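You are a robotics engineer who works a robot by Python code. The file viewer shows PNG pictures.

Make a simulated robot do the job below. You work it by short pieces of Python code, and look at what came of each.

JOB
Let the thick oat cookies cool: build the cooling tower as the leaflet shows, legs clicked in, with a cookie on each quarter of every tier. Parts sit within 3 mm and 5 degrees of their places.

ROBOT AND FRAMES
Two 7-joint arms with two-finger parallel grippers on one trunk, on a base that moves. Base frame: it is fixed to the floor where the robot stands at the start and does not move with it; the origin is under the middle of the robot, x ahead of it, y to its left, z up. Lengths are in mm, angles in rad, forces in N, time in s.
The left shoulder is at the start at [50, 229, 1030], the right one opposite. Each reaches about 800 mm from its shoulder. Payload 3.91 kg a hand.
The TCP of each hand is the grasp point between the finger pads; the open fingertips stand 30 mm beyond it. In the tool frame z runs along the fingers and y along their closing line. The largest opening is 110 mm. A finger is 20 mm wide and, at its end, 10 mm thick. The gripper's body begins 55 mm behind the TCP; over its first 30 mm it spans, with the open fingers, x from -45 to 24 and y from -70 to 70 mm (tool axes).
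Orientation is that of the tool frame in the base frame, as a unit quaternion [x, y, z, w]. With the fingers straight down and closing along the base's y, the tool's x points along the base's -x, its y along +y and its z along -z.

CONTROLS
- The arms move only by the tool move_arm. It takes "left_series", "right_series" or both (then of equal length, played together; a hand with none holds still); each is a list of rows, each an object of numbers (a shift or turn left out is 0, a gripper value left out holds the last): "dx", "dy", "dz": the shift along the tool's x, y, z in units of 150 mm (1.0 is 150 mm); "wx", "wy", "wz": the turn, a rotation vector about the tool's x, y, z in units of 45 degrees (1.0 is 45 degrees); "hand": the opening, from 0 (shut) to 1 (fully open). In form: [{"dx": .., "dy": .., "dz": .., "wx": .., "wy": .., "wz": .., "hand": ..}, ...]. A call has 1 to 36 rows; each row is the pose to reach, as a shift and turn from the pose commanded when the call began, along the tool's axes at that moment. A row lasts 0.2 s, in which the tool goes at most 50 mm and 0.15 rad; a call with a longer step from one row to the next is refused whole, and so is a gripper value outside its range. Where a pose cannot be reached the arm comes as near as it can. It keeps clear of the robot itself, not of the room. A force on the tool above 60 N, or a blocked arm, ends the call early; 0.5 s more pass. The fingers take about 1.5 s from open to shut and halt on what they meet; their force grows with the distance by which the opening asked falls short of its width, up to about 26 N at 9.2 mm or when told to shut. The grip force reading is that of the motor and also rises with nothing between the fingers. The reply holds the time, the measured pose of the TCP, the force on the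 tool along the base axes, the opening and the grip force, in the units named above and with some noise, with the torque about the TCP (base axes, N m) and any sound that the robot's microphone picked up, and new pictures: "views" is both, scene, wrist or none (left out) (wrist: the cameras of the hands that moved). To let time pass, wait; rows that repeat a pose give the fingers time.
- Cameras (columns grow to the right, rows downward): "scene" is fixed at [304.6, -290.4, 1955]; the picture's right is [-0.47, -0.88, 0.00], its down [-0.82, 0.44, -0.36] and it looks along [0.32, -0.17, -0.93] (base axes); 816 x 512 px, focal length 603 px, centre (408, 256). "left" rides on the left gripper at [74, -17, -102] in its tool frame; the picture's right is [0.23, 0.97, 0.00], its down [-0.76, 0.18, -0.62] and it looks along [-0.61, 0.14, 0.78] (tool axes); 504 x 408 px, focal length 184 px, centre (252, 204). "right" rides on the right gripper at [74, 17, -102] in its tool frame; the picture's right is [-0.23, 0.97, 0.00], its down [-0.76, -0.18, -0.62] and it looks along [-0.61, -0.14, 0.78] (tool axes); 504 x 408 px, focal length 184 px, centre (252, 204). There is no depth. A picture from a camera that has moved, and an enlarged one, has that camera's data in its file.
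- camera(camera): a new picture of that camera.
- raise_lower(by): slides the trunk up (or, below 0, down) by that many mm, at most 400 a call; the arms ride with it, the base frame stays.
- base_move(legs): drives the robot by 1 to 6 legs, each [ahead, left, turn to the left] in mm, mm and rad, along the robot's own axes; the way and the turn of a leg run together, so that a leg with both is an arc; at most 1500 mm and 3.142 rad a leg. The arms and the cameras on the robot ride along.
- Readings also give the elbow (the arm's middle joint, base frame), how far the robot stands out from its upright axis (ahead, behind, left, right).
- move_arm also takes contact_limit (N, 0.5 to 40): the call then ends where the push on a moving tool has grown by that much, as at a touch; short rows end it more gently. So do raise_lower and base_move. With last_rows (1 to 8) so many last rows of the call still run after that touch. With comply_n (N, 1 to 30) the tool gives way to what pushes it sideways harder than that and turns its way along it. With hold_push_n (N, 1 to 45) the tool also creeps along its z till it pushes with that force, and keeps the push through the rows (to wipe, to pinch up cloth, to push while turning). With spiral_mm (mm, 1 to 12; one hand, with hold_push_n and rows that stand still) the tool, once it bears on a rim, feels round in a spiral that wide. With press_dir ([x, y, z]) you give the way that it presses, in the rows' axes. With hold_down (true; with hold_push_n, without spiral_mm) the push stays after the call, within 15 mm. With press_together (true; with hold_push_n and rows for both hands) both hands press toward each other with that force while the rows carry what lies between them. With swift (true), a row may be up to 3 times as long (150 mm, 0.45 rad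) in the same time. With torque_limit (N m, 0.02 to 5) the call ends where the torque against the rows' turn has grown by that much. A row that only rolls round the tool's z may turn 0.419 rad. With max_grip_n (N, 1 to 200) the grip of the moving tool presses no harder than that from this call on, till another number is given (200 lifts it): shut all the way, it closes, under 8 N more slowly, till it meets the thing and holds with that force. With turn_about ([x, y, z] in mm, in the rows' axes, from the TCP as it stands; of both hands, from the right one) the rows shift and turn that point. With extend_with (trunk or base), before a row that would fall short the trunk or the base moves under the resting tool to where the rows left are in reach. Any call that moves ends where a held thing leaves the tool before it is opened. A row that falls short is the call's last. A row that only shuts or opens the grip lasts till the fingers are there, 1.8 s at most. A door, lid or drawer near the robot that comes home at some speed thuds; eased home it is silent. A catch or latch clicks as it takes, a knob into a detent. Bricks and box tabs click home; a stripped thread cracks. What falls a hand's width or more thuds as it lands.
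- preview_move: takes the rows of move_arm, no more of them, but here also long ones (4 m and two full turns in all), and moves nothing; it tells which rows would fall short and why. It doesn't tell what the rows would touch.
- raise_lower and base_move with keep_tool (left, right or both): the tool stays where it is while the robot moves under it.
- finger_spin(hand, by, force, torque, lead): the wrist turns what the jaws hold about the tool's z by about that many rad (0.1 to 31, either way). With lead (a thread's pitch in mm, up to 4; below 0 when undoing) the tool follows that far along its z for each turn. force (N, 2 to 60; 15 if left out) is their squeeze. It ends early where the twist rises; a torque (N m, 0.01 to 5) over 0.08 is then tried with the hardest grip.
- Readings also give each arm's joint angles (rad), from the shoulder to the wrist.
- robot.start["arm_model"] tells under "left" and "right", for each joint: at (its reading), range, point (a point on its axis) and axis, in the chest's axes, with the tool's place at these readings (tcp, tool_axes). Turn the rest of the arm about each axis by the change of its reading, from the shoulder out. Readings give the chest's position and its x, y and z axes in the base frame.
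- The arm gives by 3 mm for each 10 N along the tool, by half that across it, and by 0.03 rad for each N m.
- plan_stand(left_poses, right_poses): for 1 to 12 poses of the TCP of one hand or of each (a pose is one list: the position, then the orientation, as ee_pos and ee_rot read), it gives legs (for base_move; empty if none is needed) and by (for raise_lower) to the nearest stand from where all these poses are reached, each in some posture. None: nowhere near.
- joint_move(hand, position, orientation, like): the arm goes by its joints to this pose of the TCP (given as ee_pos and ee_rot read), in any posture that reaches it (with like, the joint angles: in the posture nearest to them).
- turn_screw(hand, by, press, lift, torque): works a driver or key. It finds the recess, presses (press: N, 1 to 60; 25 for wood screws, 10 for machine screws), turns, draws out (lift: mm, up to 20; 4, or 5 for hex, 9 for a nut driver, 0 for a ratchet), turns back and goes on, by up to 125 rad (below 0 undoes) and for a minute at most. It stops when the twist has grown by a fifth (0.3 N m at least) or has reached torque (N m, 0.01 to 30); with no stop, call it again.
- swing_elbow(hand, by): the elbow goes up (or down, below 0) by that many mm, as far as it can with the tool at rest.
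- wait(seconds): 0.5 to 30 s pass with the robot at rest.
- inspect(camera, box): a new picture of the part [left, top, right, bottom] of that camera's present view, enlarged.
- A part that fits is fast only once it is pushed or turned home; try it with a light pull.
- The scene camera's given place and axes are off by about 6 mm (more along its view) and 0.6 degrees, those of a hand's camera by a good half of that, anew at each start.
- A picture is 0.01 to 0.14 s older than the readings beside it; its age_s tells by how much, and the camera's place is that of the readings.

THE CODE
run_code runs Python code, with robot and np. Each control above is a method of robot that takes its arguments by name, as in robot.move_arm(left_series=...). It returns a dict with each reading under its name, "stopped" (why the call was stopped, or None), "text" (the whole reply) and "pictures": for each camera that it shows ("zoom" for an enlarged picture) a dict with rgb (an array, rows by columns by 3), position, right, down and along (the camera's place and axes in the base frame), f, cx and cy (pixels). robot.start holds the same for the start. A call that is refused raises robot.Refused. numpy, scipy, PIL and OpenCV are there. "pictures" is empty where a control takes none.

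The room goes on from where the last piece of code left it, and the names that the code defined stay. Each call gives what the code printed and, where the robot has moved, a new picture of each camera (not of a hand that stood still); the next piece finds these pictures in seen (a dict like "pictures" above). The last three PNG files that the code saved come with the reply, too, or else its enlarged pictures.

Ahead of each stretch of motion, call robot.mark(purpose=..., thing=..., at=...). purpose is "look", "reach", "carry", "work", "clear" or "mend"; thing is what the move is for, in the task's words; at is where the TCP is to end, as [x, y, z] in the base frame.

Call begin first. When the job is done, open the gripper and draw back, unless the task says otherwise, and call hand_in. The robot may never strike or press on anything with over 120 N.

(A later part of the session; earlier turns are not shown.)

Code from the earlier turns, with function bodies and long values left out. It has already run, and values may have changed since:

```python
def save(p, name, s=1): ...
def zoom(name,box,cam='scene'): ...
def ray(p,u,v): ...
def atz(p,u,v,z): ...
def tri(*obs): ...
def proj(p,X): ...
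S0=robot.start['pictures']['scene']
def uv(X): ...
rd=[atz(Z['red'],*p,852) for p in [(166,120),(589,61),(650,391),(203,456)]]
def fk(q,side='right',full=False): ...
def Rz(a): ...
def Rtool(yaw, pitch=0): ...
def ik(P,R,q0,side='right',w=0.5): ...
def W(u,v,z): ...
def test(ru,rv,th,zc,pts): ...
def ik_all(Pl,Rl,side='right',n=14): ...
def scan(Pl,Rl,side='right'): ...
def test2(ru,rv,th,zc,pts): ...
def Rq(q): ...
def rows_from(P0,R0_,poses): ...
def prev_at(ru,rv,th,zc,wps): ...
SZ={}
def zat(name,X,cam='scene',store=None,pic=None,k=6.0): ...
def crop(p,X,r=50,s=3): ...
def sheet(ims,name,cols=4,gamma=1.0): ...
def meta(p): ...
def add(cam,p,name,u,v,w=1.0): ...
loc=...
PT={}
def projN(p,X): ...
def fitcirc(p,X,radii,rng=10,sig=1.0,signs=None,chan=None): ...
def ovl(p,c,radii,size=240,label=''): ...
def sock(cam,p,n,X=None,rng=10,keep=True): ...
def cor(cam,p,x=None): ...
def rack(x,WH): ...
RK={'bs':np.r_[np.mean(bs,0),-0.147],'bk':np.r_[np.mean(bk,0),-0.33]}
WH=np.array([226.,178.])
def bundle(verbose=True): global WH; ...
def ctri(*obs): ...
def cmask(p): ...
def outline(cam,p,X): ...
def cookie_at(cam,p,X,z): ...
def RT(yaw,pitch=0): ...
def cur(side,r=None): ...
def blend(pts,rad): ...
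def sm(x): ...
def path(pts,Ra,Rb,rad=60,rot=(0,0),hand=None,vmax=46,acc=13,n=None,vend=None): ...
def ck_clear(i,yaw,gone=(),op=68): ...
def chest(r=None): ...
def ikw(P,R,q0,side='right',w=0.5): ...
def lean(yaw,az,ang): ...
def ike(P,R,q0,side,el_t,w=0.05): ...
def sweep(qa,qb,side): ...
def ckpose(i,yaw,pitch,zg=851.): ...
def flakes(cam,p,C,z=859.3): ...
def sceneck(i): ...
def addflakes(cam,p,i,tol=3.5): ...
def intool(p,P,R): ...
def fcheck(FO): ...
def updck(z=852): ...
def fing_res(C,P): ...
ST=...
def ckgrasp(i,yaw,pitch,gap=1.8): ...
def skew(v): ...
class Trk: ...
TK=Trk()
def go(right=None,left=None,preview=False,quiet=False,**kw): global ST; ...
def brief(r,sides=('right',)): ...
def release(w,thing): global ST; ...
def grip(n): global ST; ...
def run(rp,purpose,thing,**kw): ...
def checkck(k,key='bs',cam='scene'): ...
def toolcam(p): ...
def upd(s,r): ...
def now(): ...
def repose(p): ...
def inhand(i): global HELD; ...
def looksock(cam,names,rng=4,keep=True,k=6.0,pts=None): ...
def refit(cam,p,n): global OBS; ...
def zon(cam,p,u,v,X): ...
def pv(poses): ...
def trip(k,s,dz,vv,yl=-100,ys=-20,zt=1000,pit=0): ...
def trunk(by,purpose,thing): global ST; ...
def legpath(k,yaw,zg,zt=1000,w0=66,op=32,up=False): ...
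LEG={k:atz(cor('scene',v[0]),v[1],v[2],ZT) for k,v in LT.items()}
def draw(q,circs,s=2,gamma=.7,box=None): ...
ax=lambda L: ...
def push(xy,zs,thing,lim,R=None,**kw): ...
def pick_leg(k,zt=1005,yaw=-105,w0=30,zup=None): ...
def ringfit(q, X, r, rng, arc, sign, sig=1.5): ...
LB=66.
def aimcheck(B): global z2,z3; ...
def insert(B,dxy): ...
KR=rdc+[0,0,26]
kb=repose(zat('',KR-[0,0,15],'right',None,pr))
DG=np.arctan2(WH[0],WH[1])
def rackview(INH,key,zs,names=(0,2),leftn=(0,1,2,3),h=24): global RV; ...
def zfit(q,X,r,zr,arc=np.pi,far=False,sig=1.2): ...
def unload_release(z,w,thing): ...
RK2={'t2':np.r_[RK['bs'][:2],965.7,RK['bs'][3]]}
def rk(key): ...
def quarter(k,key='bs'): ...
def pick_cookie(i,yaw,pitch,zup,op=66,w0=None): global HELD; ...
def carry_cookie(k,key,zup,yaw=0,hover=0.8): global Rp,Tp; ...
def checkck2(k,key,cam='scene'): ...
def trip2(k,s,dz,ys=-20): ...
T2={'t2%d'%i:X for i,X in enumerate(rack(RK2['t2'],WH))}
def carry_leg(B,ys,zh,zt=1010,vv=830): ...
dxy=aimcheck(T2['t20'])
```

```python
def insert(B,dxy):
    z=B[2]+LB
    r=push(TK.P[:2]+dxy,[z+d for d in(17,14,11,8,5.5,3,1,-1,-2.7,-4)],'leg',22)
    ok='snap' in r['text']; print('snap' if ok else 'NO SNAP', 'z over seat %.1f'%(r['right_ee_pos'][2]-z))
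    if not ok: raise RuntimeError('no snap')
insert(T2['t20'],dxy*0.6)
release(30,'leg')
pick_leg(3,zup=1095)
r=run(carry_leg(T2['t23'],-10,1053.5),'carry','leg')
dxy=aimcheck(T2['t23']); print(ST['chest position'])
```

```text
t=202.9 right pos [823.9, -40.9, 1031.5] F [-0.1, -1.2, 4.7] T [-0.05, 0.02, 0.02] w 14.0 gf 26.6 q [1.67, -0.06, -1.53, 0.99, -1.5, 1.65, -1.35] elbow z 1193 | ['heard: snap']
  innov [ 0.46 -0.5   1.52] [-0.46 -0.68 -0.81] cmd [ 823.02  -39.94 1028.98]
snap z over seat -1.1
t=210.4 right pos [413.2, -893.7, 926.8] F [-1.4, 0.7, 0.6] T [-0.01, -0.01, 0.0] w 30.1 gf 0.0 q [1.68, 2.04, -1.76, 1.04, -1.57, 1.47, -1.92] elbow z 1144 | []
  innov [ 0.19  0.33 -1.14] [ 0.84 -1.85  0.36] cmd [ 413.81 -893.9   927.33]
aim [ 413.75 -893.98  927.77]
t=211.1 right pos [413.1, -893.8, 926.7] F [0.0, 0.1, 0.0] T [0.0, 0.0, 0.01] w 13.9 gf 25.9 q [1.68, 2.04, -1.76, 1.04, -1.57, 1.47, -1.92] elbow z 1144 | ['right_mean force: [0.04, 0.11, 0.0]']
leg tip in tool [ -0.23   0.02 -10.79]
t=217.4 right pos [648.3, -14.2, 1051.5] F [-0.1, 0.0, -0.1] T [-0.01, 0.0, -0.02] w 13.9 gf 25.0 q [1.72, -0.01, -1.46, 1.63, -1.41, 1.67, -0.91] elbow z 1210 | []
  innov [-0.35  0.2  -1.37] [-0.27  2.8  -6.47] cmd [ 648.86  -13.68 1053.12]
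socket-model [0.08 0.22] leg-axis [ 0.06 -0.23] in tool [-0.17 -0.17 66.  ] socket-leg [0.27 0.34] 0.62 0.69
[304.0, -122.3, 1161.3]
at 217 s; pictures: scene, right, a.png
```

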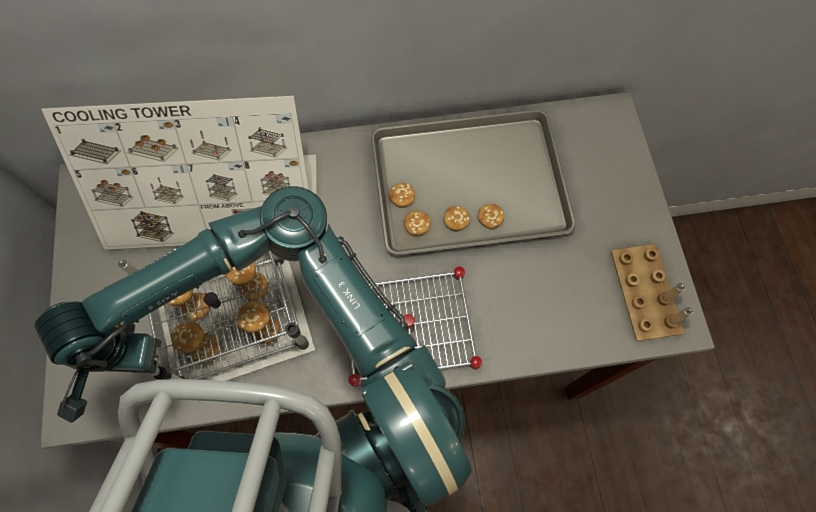

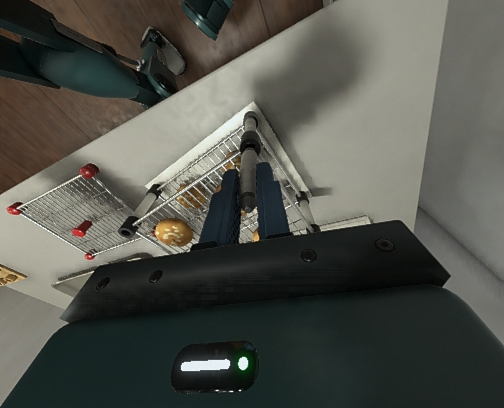

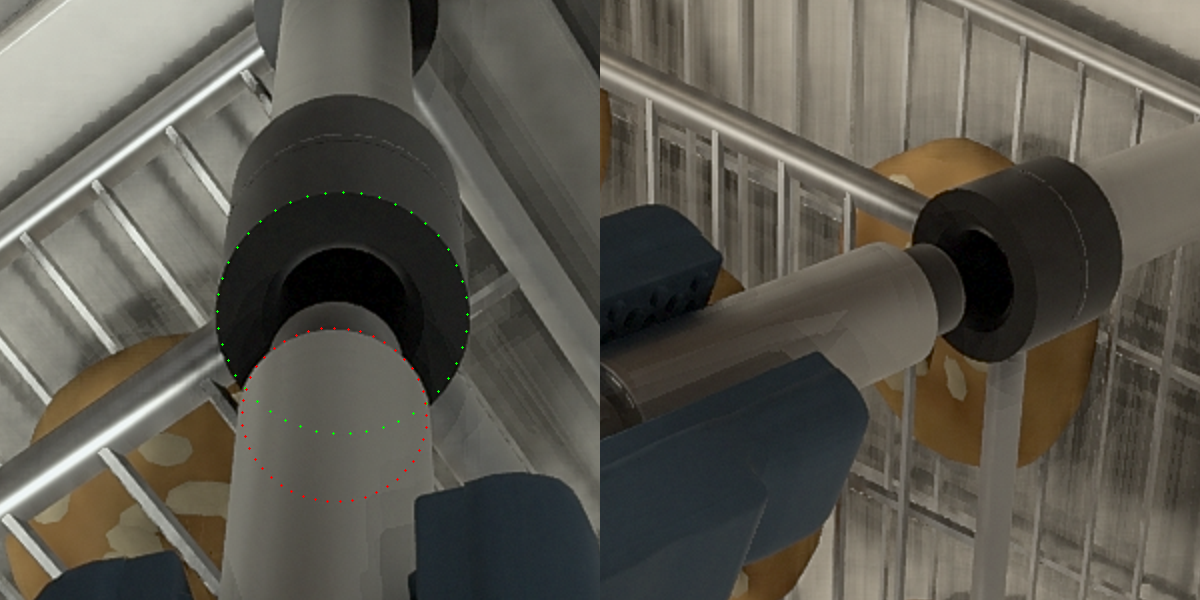

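```python
insert(T2['t23'],dxy*0.5)
release(30,'leg')
pick_leg(5,zup=1095)
r=run(carry_leg(T2['t21'],-20,1053.5),'carry','leg')
dxy=aimcheck(T2['t21']); print(ST['chest position'])
```

```text
t=219.6 right pos [649.4, -13.5, 1029.1] F [0.7, -1.1, 4.7] T [-0.04, -0.07, -0.03] w 13.9 gf 26.1 q [1.69, -0.0, -1.5, 1.65, -1.45, 1.63, -0.91] elbow z 1199 | ['heard: snap']
  innov [-0.29  0.24 -0.2 ] [ 0.08 -0.13 -6.4 ] cmd [ 649.01  -13.46 1028.55]
snap z over seat -3.5
t=227.0 right pos [373.4, -880.4, 928.1] F [0.4, 0.1, -0.3] T [0.01, 0.01, 0.01] w 30.2 gf 0.0 q [1.62, 2.17, -1.71, 1.16, -1.56, 1.47, -1.92] elbow z 1146 | []
  innov [ 1.83 -0.67  0.19] [0.29 0.22 1.29] cmd [ 372.09 -879.03  927.83]
aim [ 371.43 -878.78  927.77]
t=227.8 right pos [373.3, -880.4, 928.1] F [-0.2, -0.4, -0.1] T [0.0, -0.01, 0.0] w 14.0 gf 26.1 q [1.62, 2.17, -1.71, 1.16, -1.56, 1.47, -1.92] elbow z 1149 | ['right_mean force: [0.01, -0.06, -0.11]']
leg tip in tool [-0.33 -1.29 -9.88]
t=233.1 right pos [788.9, -261.0, 1052.8] F [-0.4, -0.5, 0.1] T [0.0, 0.0, -0.01] w 14.0 gf 25.9 q [1.67, 0.66, -1.45, 1.66, -1.48, 1.74, -1.38] elbow z 1191 | []
  innov [-0.36  0.04 -0.86] [-2.96  0.05 -1.81] cmd [ 789.77 -261.58 1053.27]
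socket-model [-0.21  0.88] leg-axis [ 0.56 -0.52] in tool [-0.76 -0.04 66.  ] socket-leg [-0.56  1.48] 0.55 0.6
[303.5, -122.9, 1161.2]
at 233 s; pictures: scene, right, a.png
```

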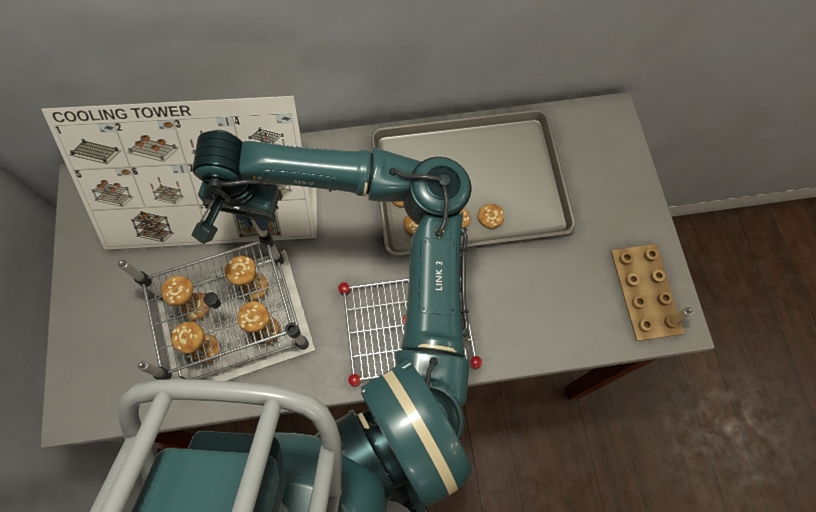

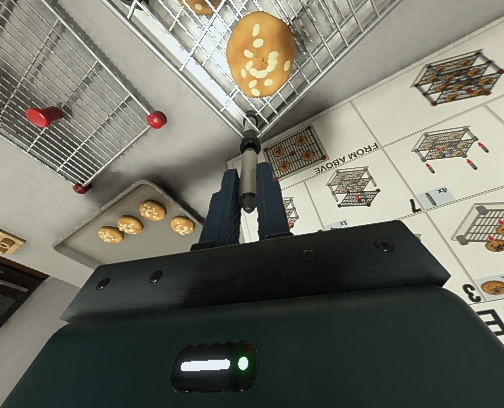

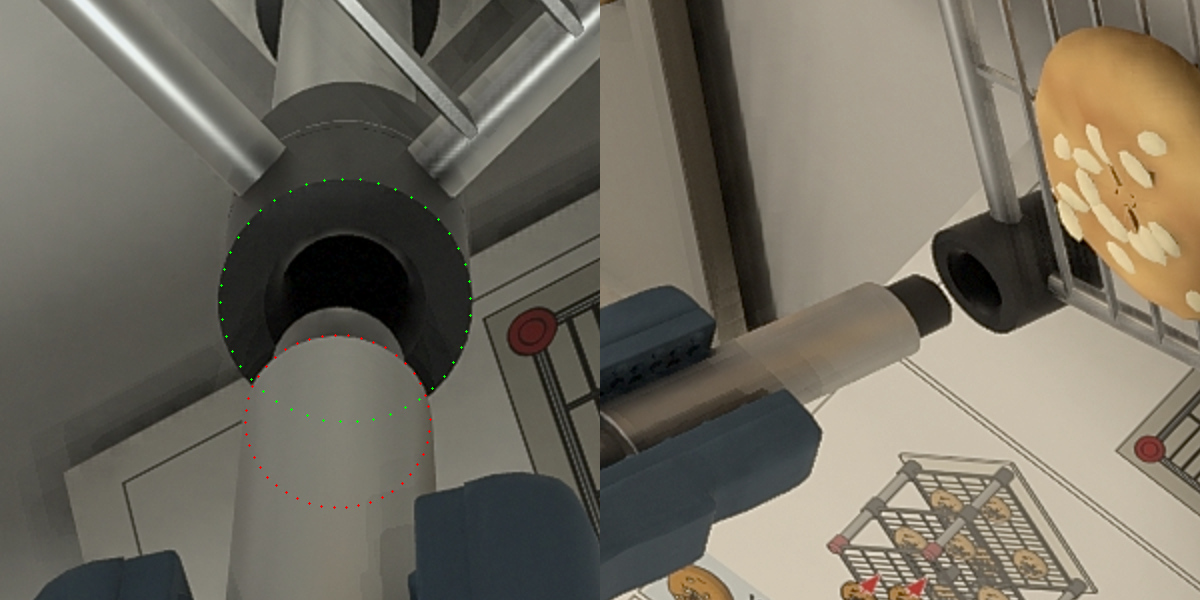

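```python
insert(T2['t21'],dxy*0.75)
release(30,'leg')
pick_leg(7,zup=1095)
r=run(carry_leg(T2['t22'],-20,1053.5,vv=800),'carry','leg')
dxy=aimcheck(T2['t22']); print(ST['chest position'])
```

```text
t=235.2 right pos [788.6, -260.9, 1031.8] F [-0.6, -1.4, 6.5] T [-0.03, 0.04, 0.0] w 14.0 gf 26.1 q [1.64, 0.66, -1.48, 1.68, -1.51, 1.7, -1.38] elbow z 1181 | ['heard: snap']
  innov [-0.8  -0.21  1.07] [-3.09 -2.94 -2.18] cmd [ 789.33 -260.48 1028.64]
snap z over seat -0.8
t=241.8 right pos [329.0, -864.0, 928.2] F [0.5, -0.5, -0.1] T [-0.01, -0.03, 0.03] w 30.0 gf 0.1 q [1.68, 2.31, -1.7, 1.25, -1.62, 1.5, -1.97] elbow z 1138 | []
  innov [0.25 0.41 0.3 ] [-3.23 -4.41  4.68] cmd [ 329.01 -863.83  927.86]
aim [ 328.84 -863.84  927.77]
t=242.6 right pos [328.9, -864.1, 928.1] F [1.3, -0.2, 0.3] T [-0.02, 0.01, -0.01] w 13.9 gf 25.8 q [1.68, 2.31, -1.7, 1.25, -1.62, 1.5, -1.96] elbow z 1138 | ['right_mean force: [0.55, -0.16, -0.08]']
leg tip in tool [-0.29 -0.03 -9.81]
t=247.9 right pos [615.7, -234.0, 1054.0] F [0.3, 0.1, -1.2] T [0.03, -0.01, 0.01] w 13.9 gf 26.7 q [1.7, 0.74, -1.39, 2.29, -1.32, 1.71, -0.82] elbow z 1197 | []
  innov [0.06 1.83 0.69] [ 0.73  4.2  -1.51] cmd [ 615.58 -235.06 1053.66]
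socket-model [0.67 0.44] leg-axis [-0.13  0.1 ] in tool [ 0.17 -0.01 66.  ] socket-leg [ 0.91 -0.8 ] 0.61 0.71
[304.3, -122.0, 1162.4]
at 248 s; pictures: scene, right, a.png
```

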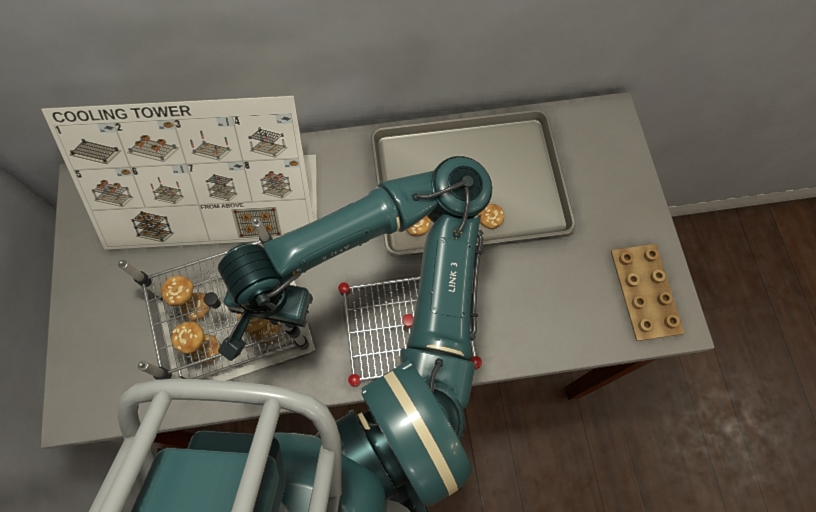

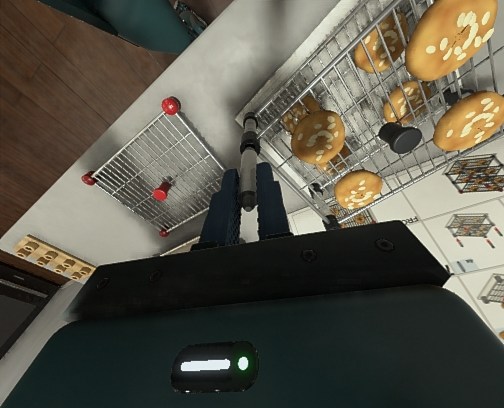

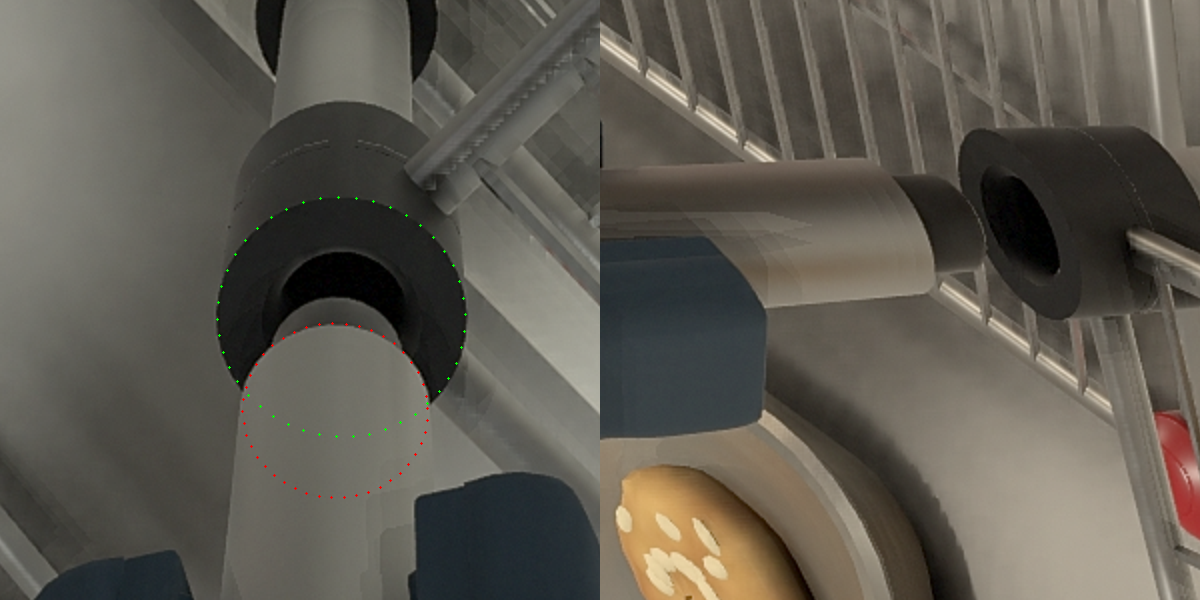

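```python
insert(T2['t22'],dxy*0.55)
redch=lambda a:np.log(a.mean(2)+8)+2*np.log((a[...,0]+8)/(a[...,1]+8))*0
# red caps: the knob top in scene and hand camera, corners in the scene
kq=cor('scene',SZ['rdk']); c1,px1,s1=fitcirc(kq,KR,[11.8],3); kb2=cor('right',kb); print(c1,s1)
RC=[atz(cor('scene',SZ['rd%d'%i]),crop(SZ['rd%d'%i],rd[i])[1]+loc['rd'][i][0]/3,crop(SZ['rd%d'%i],rd[i])[2]+loc['rd'][i][1]/3,862) for i in range(4)]
pr=cor('right',repose(robot.camera(camera='right')['pictures']['right'])); ims=[]
for i in(3,2):
    q=cor('right',repose(zat('',RC[i],'right',None,pr))); ims.append(draw(q,[(RC[i],6.2,'lime'),(RC[i]-[0,0,3],10.75,'cyan'),(RC[i]-[0,0,22],10.75,'yellow')],2,box=(250,150,750,650)))
sheet(ims,'a.png')
yawR=(np.arctan2(*(RC[0]-RC[2])[1::-1])-DG+np.arctan2(*(RC[1]-RC[3])[1::-1])+DG)/2; cenR=np.mean(RC,0); print(cenR,uv(cenR),yawR,np.linalg.norm(RC[0]-RC[2]),np.linalg.norm(RC[1]-RC[3]))
def trip3(yb,dz):
    G=np.r_[cenR[:2],891];D=np.array([0,0,dz]);dy=np.degrees(RK['bs'][3]-yawR);B=np.r_[RK['bs'][:2],1082]
    L=[(TK.P+[0,0,55],TK.R),(W(-150,730,1070),RT(yb)),(G+[0,0,70],RT(yb)),(G,RT(yb)),(G+[0,0,50],RT(yb)),(W(-235,785,1000),RT(yb)),(W(-235,785,1122),RT(yb+3)),(B+[0,0,40],RT(yb+dy)),(B,RT(yb+dy))]
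    return [(p-D,R,None) for p,R in L]
for dz in(0,60,110): print(dz,[pv(trip3(yb,dz)) for yb in(-35,-50,-10,35)])
```

```text
t=250.2 right pos [616.3, -235.2, 1031.7] F [-2.3, 0.3, 11.7] T [-0.04, -0.02, 0.0] w 13.9 gf 25.8 q [1.65, 0.75, -1.42, 2.31, -1.39, 1.68, -0.83] elbow z 1184 | ['heard: snap']
  innov [ 0.59  0.13 -0.02] [ 2.4   1.37 -1.88] cmd [ 616.1 -235.5 1028.6]
snap z over seat -0.9
[ 555.31 -425.33  888.  ] 0.47143244271599954
[ 555.34 -425.59  862.  ] [-212.71  666.55] -0.34266086160930764 285.0576698178292 285.1534087777325
0 ['3, 4, 5 joint 4 at its end 44.0', '3, 4, 5 joint 4 at its end 44.0', '3, 4, 5 joint 4 at its end 44.0', '3, 4, 5 joint 4 at its end 40.0']
60 ['3 joint 4 at its end 24.0', '3 joint 4 at its end 24.0', '3 joint 4 at its end 24.0', '3 joint 4 at its end 24.0']
110 ['ok', 'ok', 'ok', 'ok']
at 250 s; pictures: scene, right, a.png
```

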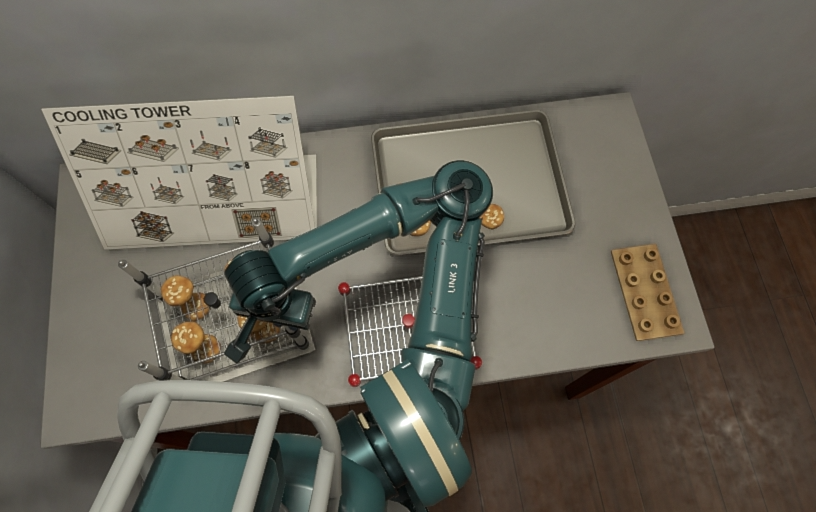

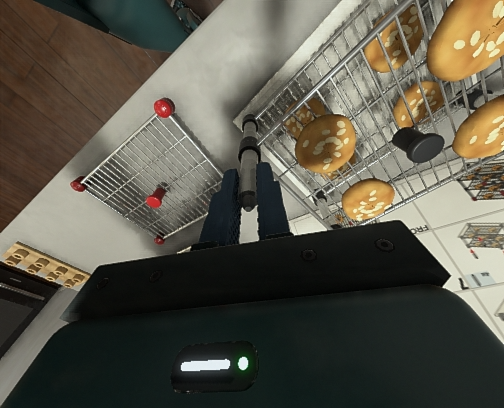

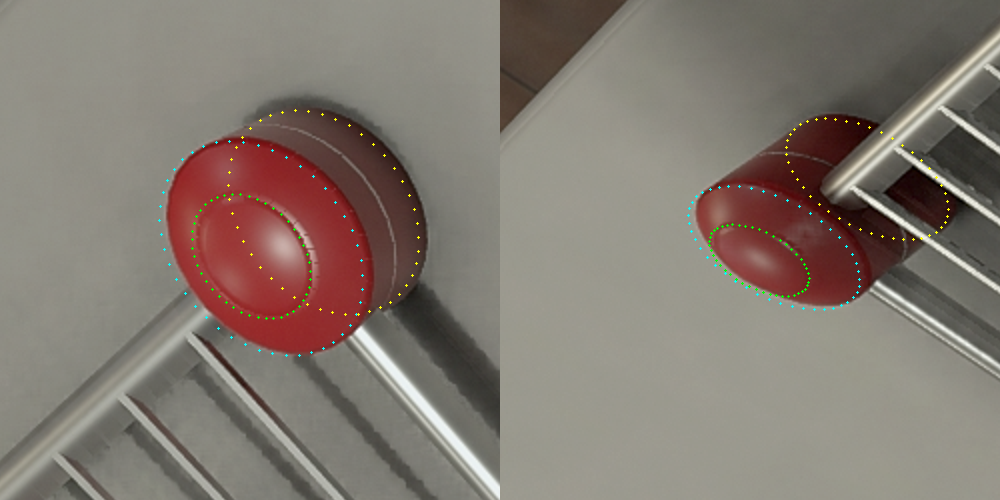

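```python
release(40,'leg')
trunk(112,'clear','leg')
G=np.r_[cenR[:2],891.]; YB=-35
rp=path([TK.P,W(-140,735,1075),W(-205,700,975),G+[0,0,50],G],TK.R,RT(YB),rad=[70,40,(22,14)],rot=(0,55),vend=(12,9))
print(len(rp),pv(rp))
ims=[]
for i in range(4):
    B=T2['t2%d'%i]; p=zat('',B+[0,0,70],'left',None,cor('left',robot.camera(camera='left')['pictures']['left']))
    ims.append(draw(cor('left',p),[(B+[0,0,65.6],7.3,'red'),(B+[0,0,76],2,'lime'),(B,10.75,'cyan')],1))
sheet(ims,'a.png',cols=2)
```

```text
t=253.8 right pos [616.3, -236.5, 1142.9] F [-0.4, 0.5, -0.5] T [-0.01, -0.02, 0.0] w 40.0 gf 0.0 q [1.65, 0.75, -1.42, 2.31, -1.39, 1.68, -0.83] elbow z 1295 | []
[ 0.07 -0.78  2.11] [303.3, -121.0, 1276.7]
15 ok
at 254 s; pictures: scene, right, left, a.png
```

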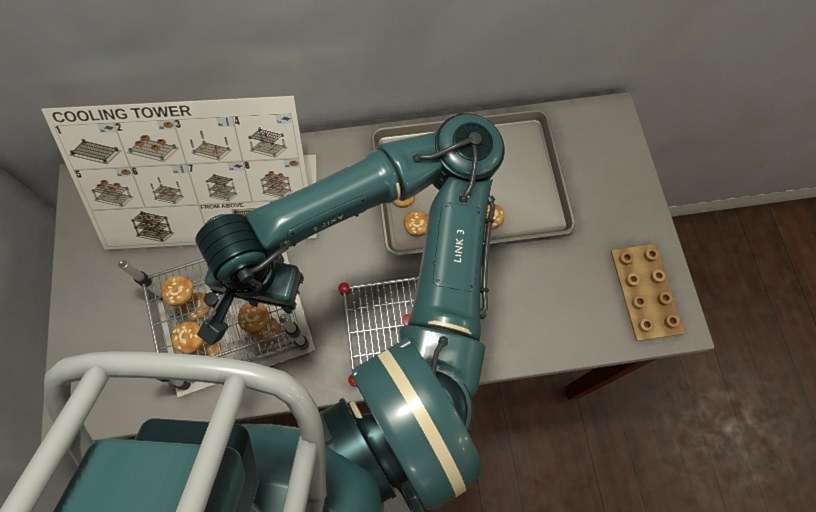

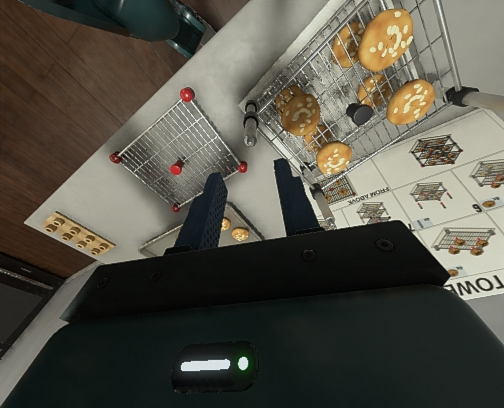

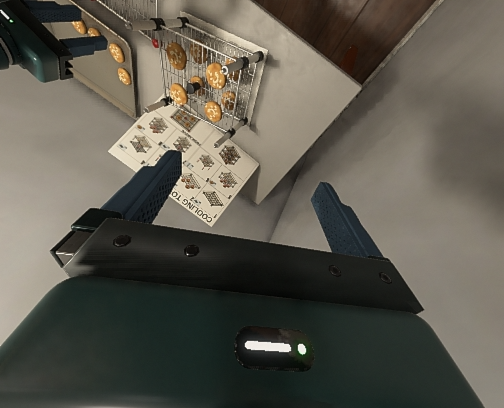

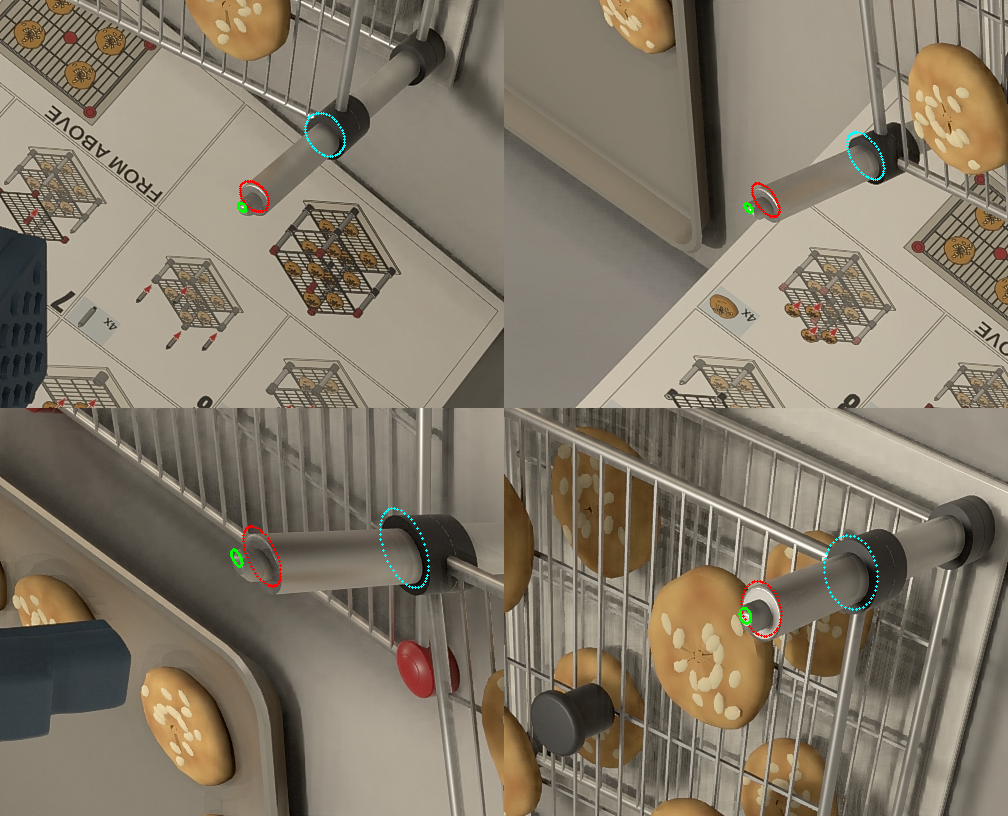

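```python
r=run(rp,'reach','red tier'); print(G)
if r['stopped'] or np.linalg.norm(r['right_wrist_force'])>4: raise RuntimeError('touch')
r=grip(200)
pr=cor('right',repose(robot.camera(camera='right')['pictures']['right'])); ims=[]; RQ={}
for i in(0,2):
    q=cor('right',repose(zat('',RC[i]-[0,0,8],'right',None,pr))); RQ[i]=q
    c,px,s=fitcirc(q,RC[i]-[0,0,3],[10.75],3,sig=1.5); print(i,c-RC[i],s); RQ[i]=(q,c)
    ims.append(draw(q,[(c+[0,0,3],6.2,'lime'),(c,10.75,'cyan'),(c-[0,0,19],10.75,'yellow')],2,box=(150,100,850,750)))
sheet(ims,'a.png')
```

```text
t=257.2 right pos [556.1, -424.5, 893.8] F [-0.9, -0.9, -0.3] T [0.01, 0.04, -0.01] w 40.0 gf 0.0 q [0.98, 1.43, -1.79, 2.31, -2.24, 1.08, -1.07] elbow z 1238 | []
  innov [0.58 0.47 2.22] [-0.04  2.13  1.73] cmd [ 555.48 -425.49  892.05]
[ 555.34 -425.59  891.  ]
t=258.0 right pos [556.1, -424.6, 893.8] F [-0.3, 0.4, -0.5] T [0.0, -0.01, 0.0] w 22.8 gf 26.0 q [0.98, 1.43, -1.79, 2.31, -2.24, 1.08, -1.07] elbow z 1238 | ['right_mean force: [0.1, -0.23, 0.04]']
0 [ 1.07  0.57 -3.  ] 0.3324898601393793
2 [-0.17 -0.21 -3.  ] 0.40765320888585704
at 258 s; pictures: scene, right, a.png
```

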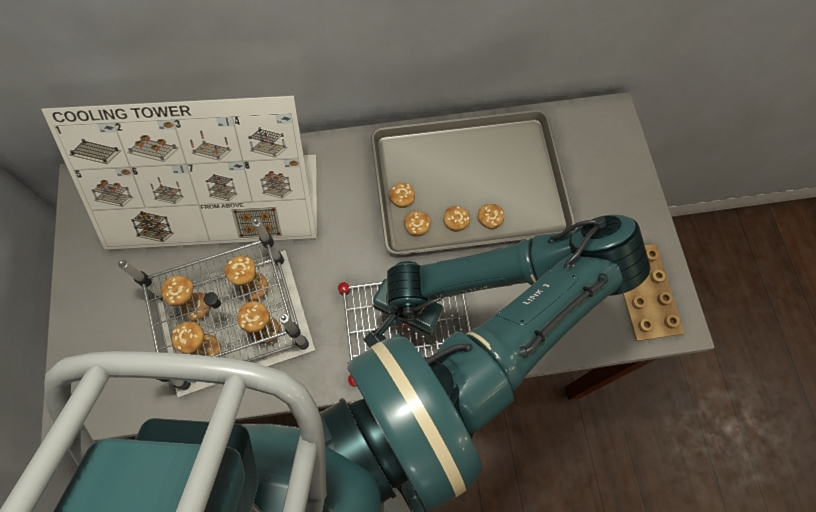

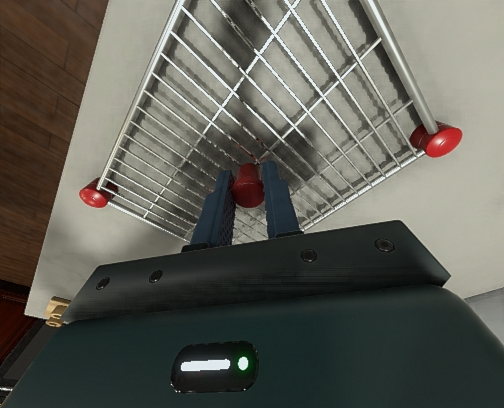

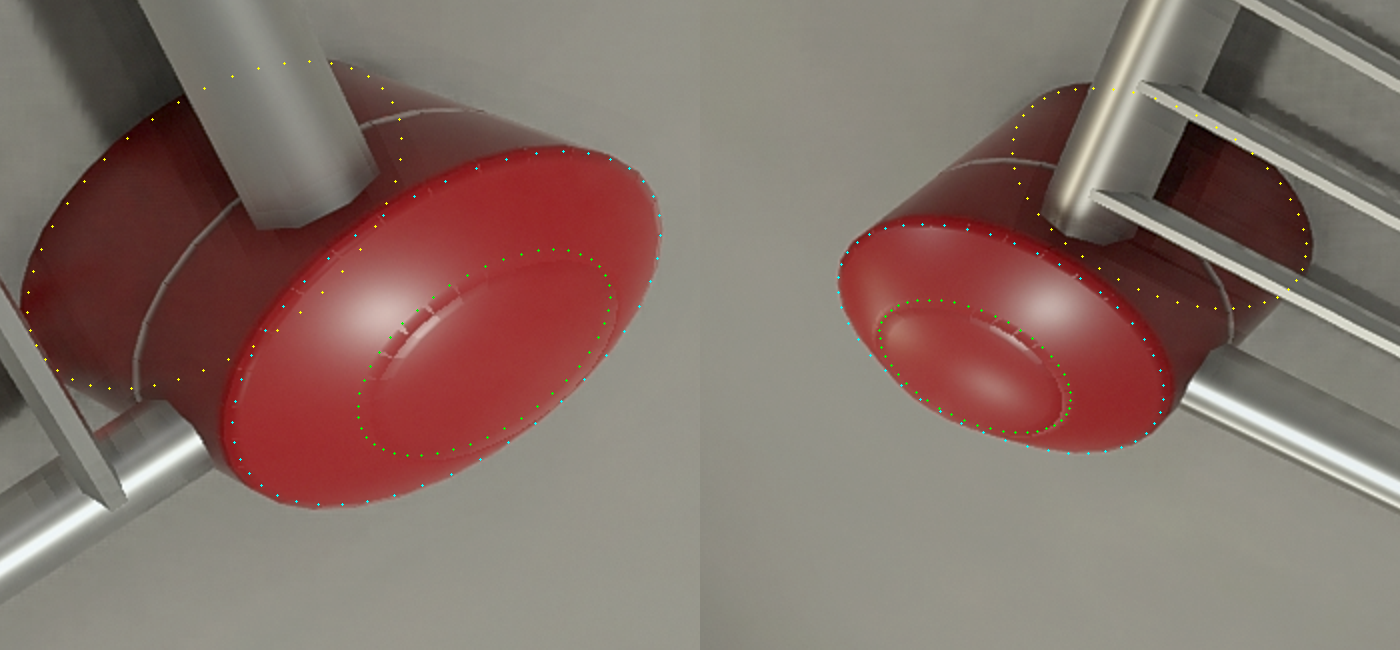

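```python
P,R=now(); c0,c2=RQ[0][1],RQ[2][1]; cen=(c0+c2)/2; yawr=np.arctan2(*(c0-c2)[1::-1])-DG; print(cen,yawr,yawR)
INH=(R.T@(cen-P),R.T@Rz(yawr)); print(INH[0])
Rt=Rz(RK['bs'][3]-yawr)@R; Rt=Rtool(np.arctan2(-Rt[1,0],-Rt[0,0]))
ZS2=RK2['t2'][2]+65.6
Tt=np.r_[RK2['t2'][:2],ZS2+19]-Rt@INH[0]; print(Tt)
rp=path([TK.P,TK.P+[0,0,42],W(-235,780,1010),W(-235,780,1125),np.r_[Tt[:2],1125],Tt+[0,0,17]],TK.R,Rt,rad=[(20,30),55,(50,45),(70,22)],rot=(150,30),vmax=38,acc=9,vend=(10,7))
print(len(rp),pv(rp))
r=run(rp,'carry','red tier')
pts=rackview(INH,'t2',ZS2,h=19)
for i in(0,2):
    q=RV['right',i]; c,px,s=fitcirc(q,pts[i],[10.75],2,sig=1.5); B=np.r_[PT['bs%d'%i][:2],ZS2]; cl,s2=ringfit(q,B,7.3,2.5,1.5,0)
    print(i,'cap-model',c-pts[i],'leg-model',(cl-B)[:2],'leg-cap',(cl-c)[:2],round(s,2),round(s2,2))
```

```text
[ 555.83 -425.33  859.  ] -0.34267393731070084 -0.34266086160930764
[-0.12  0.13 33.64]
[ 719.16 -137.68 1084.84]
24 ok
t=263.1 right pos [720.2, -137.7, 1102.1] F [-0.4, 0.1, -1.8] T [0.0, 0.02, 0.04] w 22.8 gf 26.0 q [1.55, 0.39, -1.48, 1.79, -1.57, 1.65, -0.93] elbow z 1271 | []
  innov [0.74 0.58 0.91] [ 6.34  2.59 -2.13] cmd [ 719.38 -137.59 1102.22]
0 cap-model [0.51 0.36 0.  ] leg-model [0.   0.51] leg-cap [-1.35 -0.27] 0.4 0.38
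2 cap-model [-0.38 -0.14  0.  ] leg-model [ 1.45 -0.21] leg-cap [ 1.22 -0.74] 0.46 0.5
at 263 s; pictures: scene, right, a.png
```

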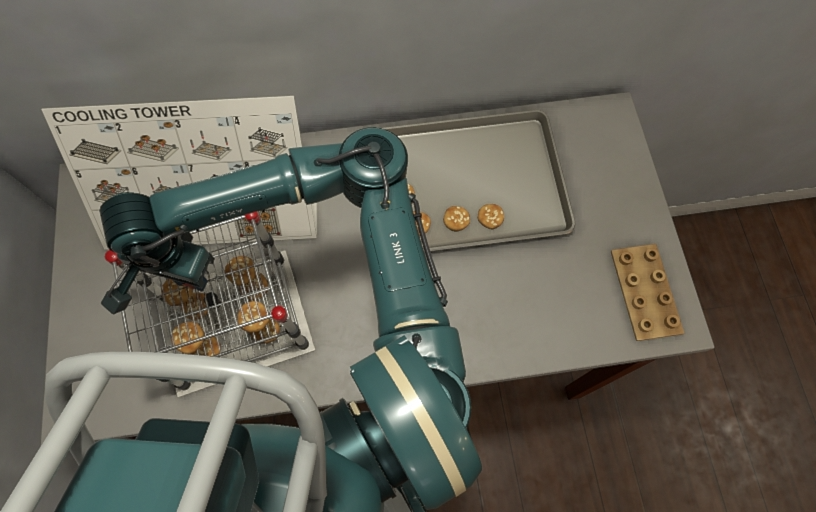

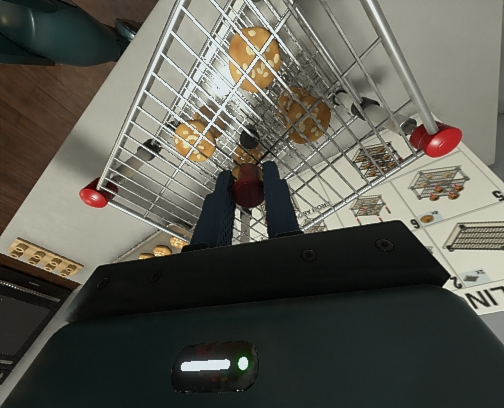

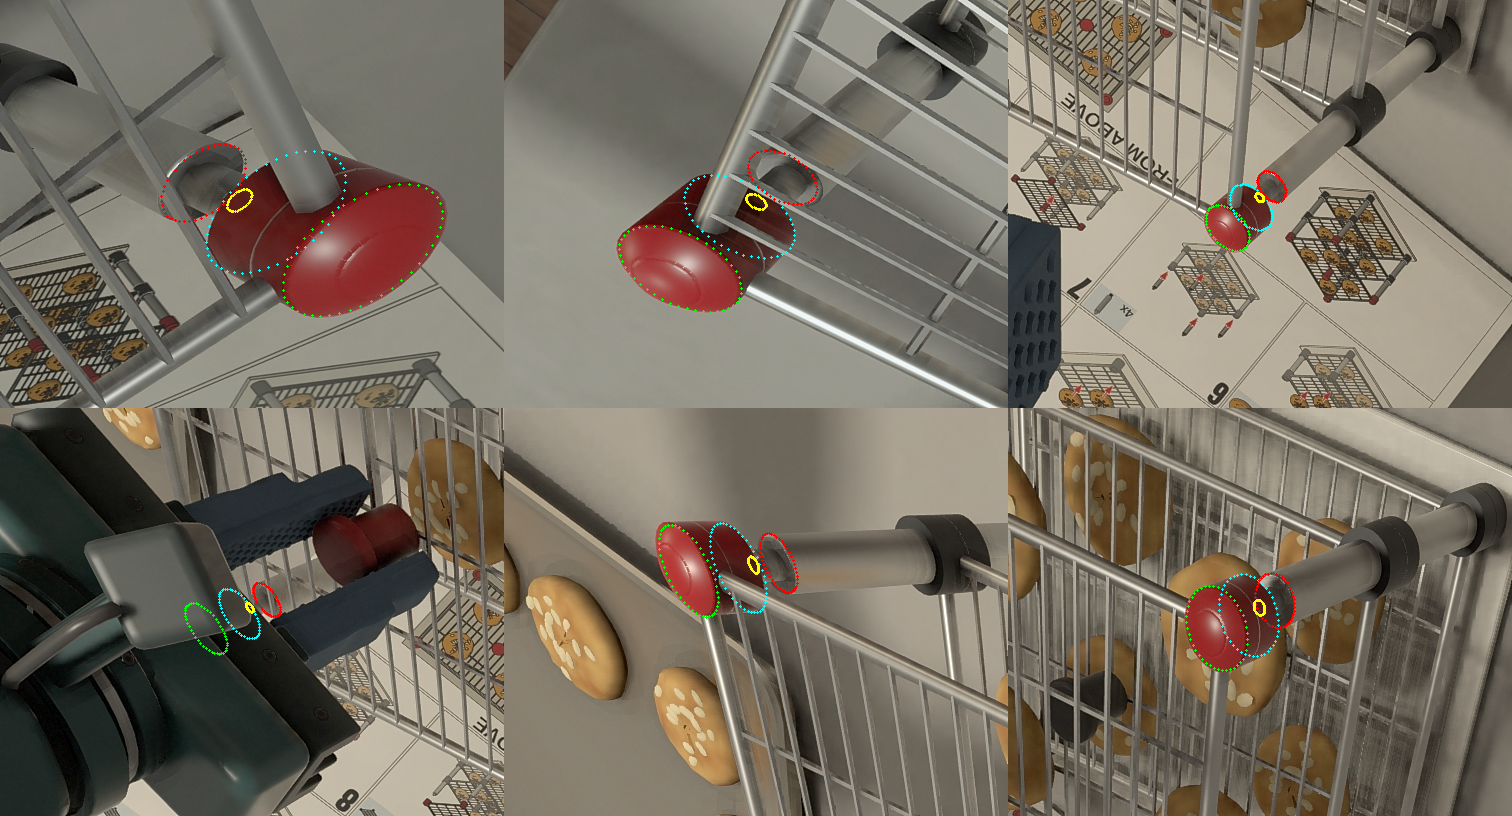

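```python
r=push(TK.P[:2]+[-0.1,-0.4],[1099,1096.5,1094,1092,1090,1088,1086,1084,1082,1080,1078],'red tier',22,R=Rz(0.004)@TK.R)
print(TK.Pm)
_P=TK.P.copy(); TK.P=TK.Pm.copy(); pts=rackview(INH,'t2',ZS2,h=19); TK.P=_P; print(pts)
```

```text
t=265.6 right pos [720.1, -138.5, 1084.8] F [0.2, -0.4, 12.0] T [-0.06, 0.06, 0.0] w 22.9 gf 25.4 q [1.52, 0.39, -1.51, 1.79, -1.61, 1.62, -0.94] elbow z 1262 | []
  innov [ 0.98 -0.27  3.45] [ 4.48 -3.49  0.11] cmd [ 719.31 -138.   1078.16]
[ 720.28 -138.33 1085.05]
{0: array([ 823.91,  -40.04, 1052.02]), 1: array([ 791.48, -261.87, 1051.19]), 2: array([ 617.11, -236.38, 1050.81]), 3: array([ 649.53,  -14.55, 1051.65])}
at 266 s; pictures: scene, right, a.png
```

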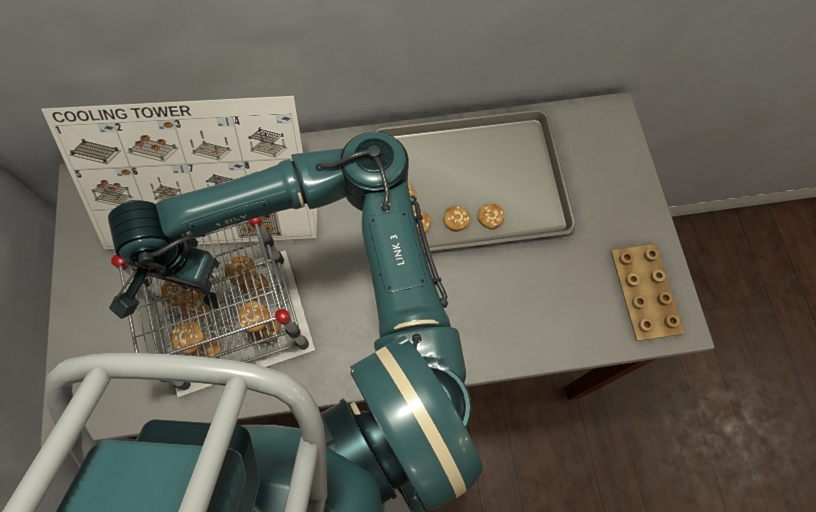

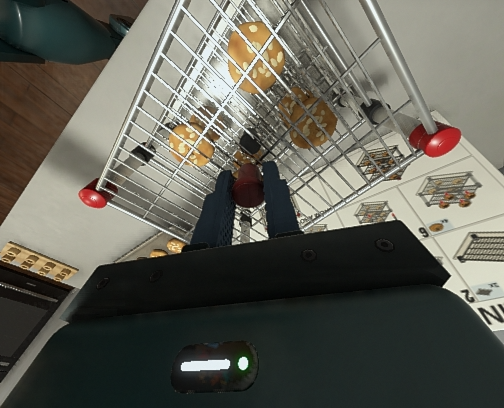

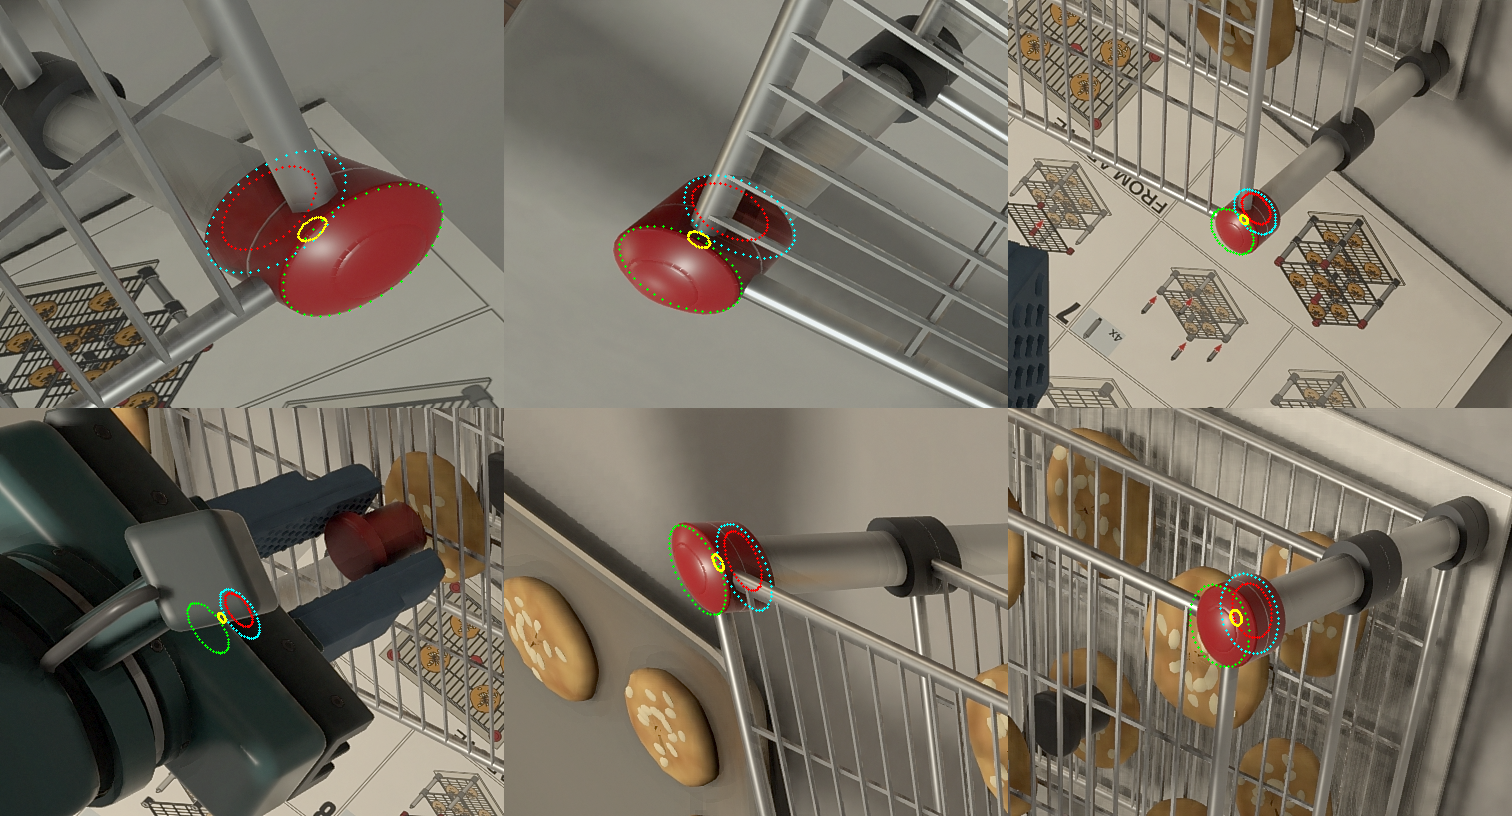

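```python
gone=[0,1,2,3,5,6,7,11]
for i in [10,9,8,4]:
    print(i,[(y,ck_clear(i,y,gone,66)) for y in range(0,-111,-10)]); gone.append(i)
unload_release(1084.6,42,'red tier')
RK2['t3']=np.r_[RK2['t2'][:2],ZS2+26.2,RK2['t2'][3]]
pick_cookie(10,-48,0,1140,w0=42)
r=carry_cookie(0,'t3',1138,yaw=5,hover=1.7)
```

```text
10 [(0, -2), (-10, -2), (-20, -3), (-30, 0), (-40, 5), (-50, 7), (-60, 4), (-70, 3), (-80, 3), (-90, 4), (-100, 3), (-110, 3)]
9 [(0, 9), (-10, 8), (-20, 8), (-30, 11), (-40, 16), (-50, 12), (-60, 9), (-70, 7), (-80, 7), (-90, 8), (-100, 7), (-110, 7)]
8 [(0, 3), (-10, 2), (-20, 3), (-30, 4), (-40, 3), (-50, -1), (-60, -3), (-70, -2), (-80, -2), (-90, -2), (-100, 1), (-110, 6)]
4 [(0, -18), (-10, -19), (-20, -18), (-30, -17), (-40, -14), (-50, -10), (-60, -5), (-70, 1), (-80, 8), (-90, 15), (-100, 8), (-110, 1)]
t=266.5 right pos [718.3, -139.1, 1084.6] F [-0.2, -0.4, -0.2] T [0.01, -0.03, 0.0] w 41.7 gf 0.1 q [1.52, 0.39, -1.52, 1.79, -1.61, 1.61, -0.93] elbow z 1261 | []
  innov [-1.06 -1.03  0.65] [-4.97  1.45 -1.19] cmd [ 719.06 -138.25 1084.75]
t=271.2 right pos [677.1, -677.3, 875.3] F [-0.7, 0.2, 0.5] T [-0.03, -0.01, -0.03] w 66.0 gf 0.0 q [0.99, 1.42, -1.62, 1.35, -1.52, 0.95, -2.0] elbow z 1238 | []
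  innov [ 0.44  0.33 -0.87] [-2.86  5.81  4.29] cmd [ 676.57 -677.51  876.06]
aim [ 676.37 -677.59  876.3 ]
t=272.5 right pos [677.1, -677.2, 875.1] F [0.7, 0.1, -0.3] T [0.01, 0.01, -0.01] w 52.6 gf 6.8 q [0.99, 1.42, -1.62, 1.35, -1.52, 0.95, -2.0] elbow z 1238 | ['right_mean force: [-0.17, -0.03, 0.15]']
in hand: camera [-0.59 -0.18 31.25] dia 56.0 scene [-0.07  0.   31.25]
t=277.2 right pos [771.8, -88.4, 1082.6] F [0.1, -0.3, 0.8] T [-0.01, 0.01, 0.0] w 52.6 gf 6.8 q [1.47, 0.19, -1.44, 1.46, -1.68, 1.67, -1.58] elbow z 1243 | []
  innov [0.95 0.27 0.39] [ 5.03  2.41 -1.86] cmd [ 771.15  -88.54 1082.12]
aim [ 770.88  -88.55 1081.95]
at 277 s; pictures: scene, right, 599_zoom.png
```

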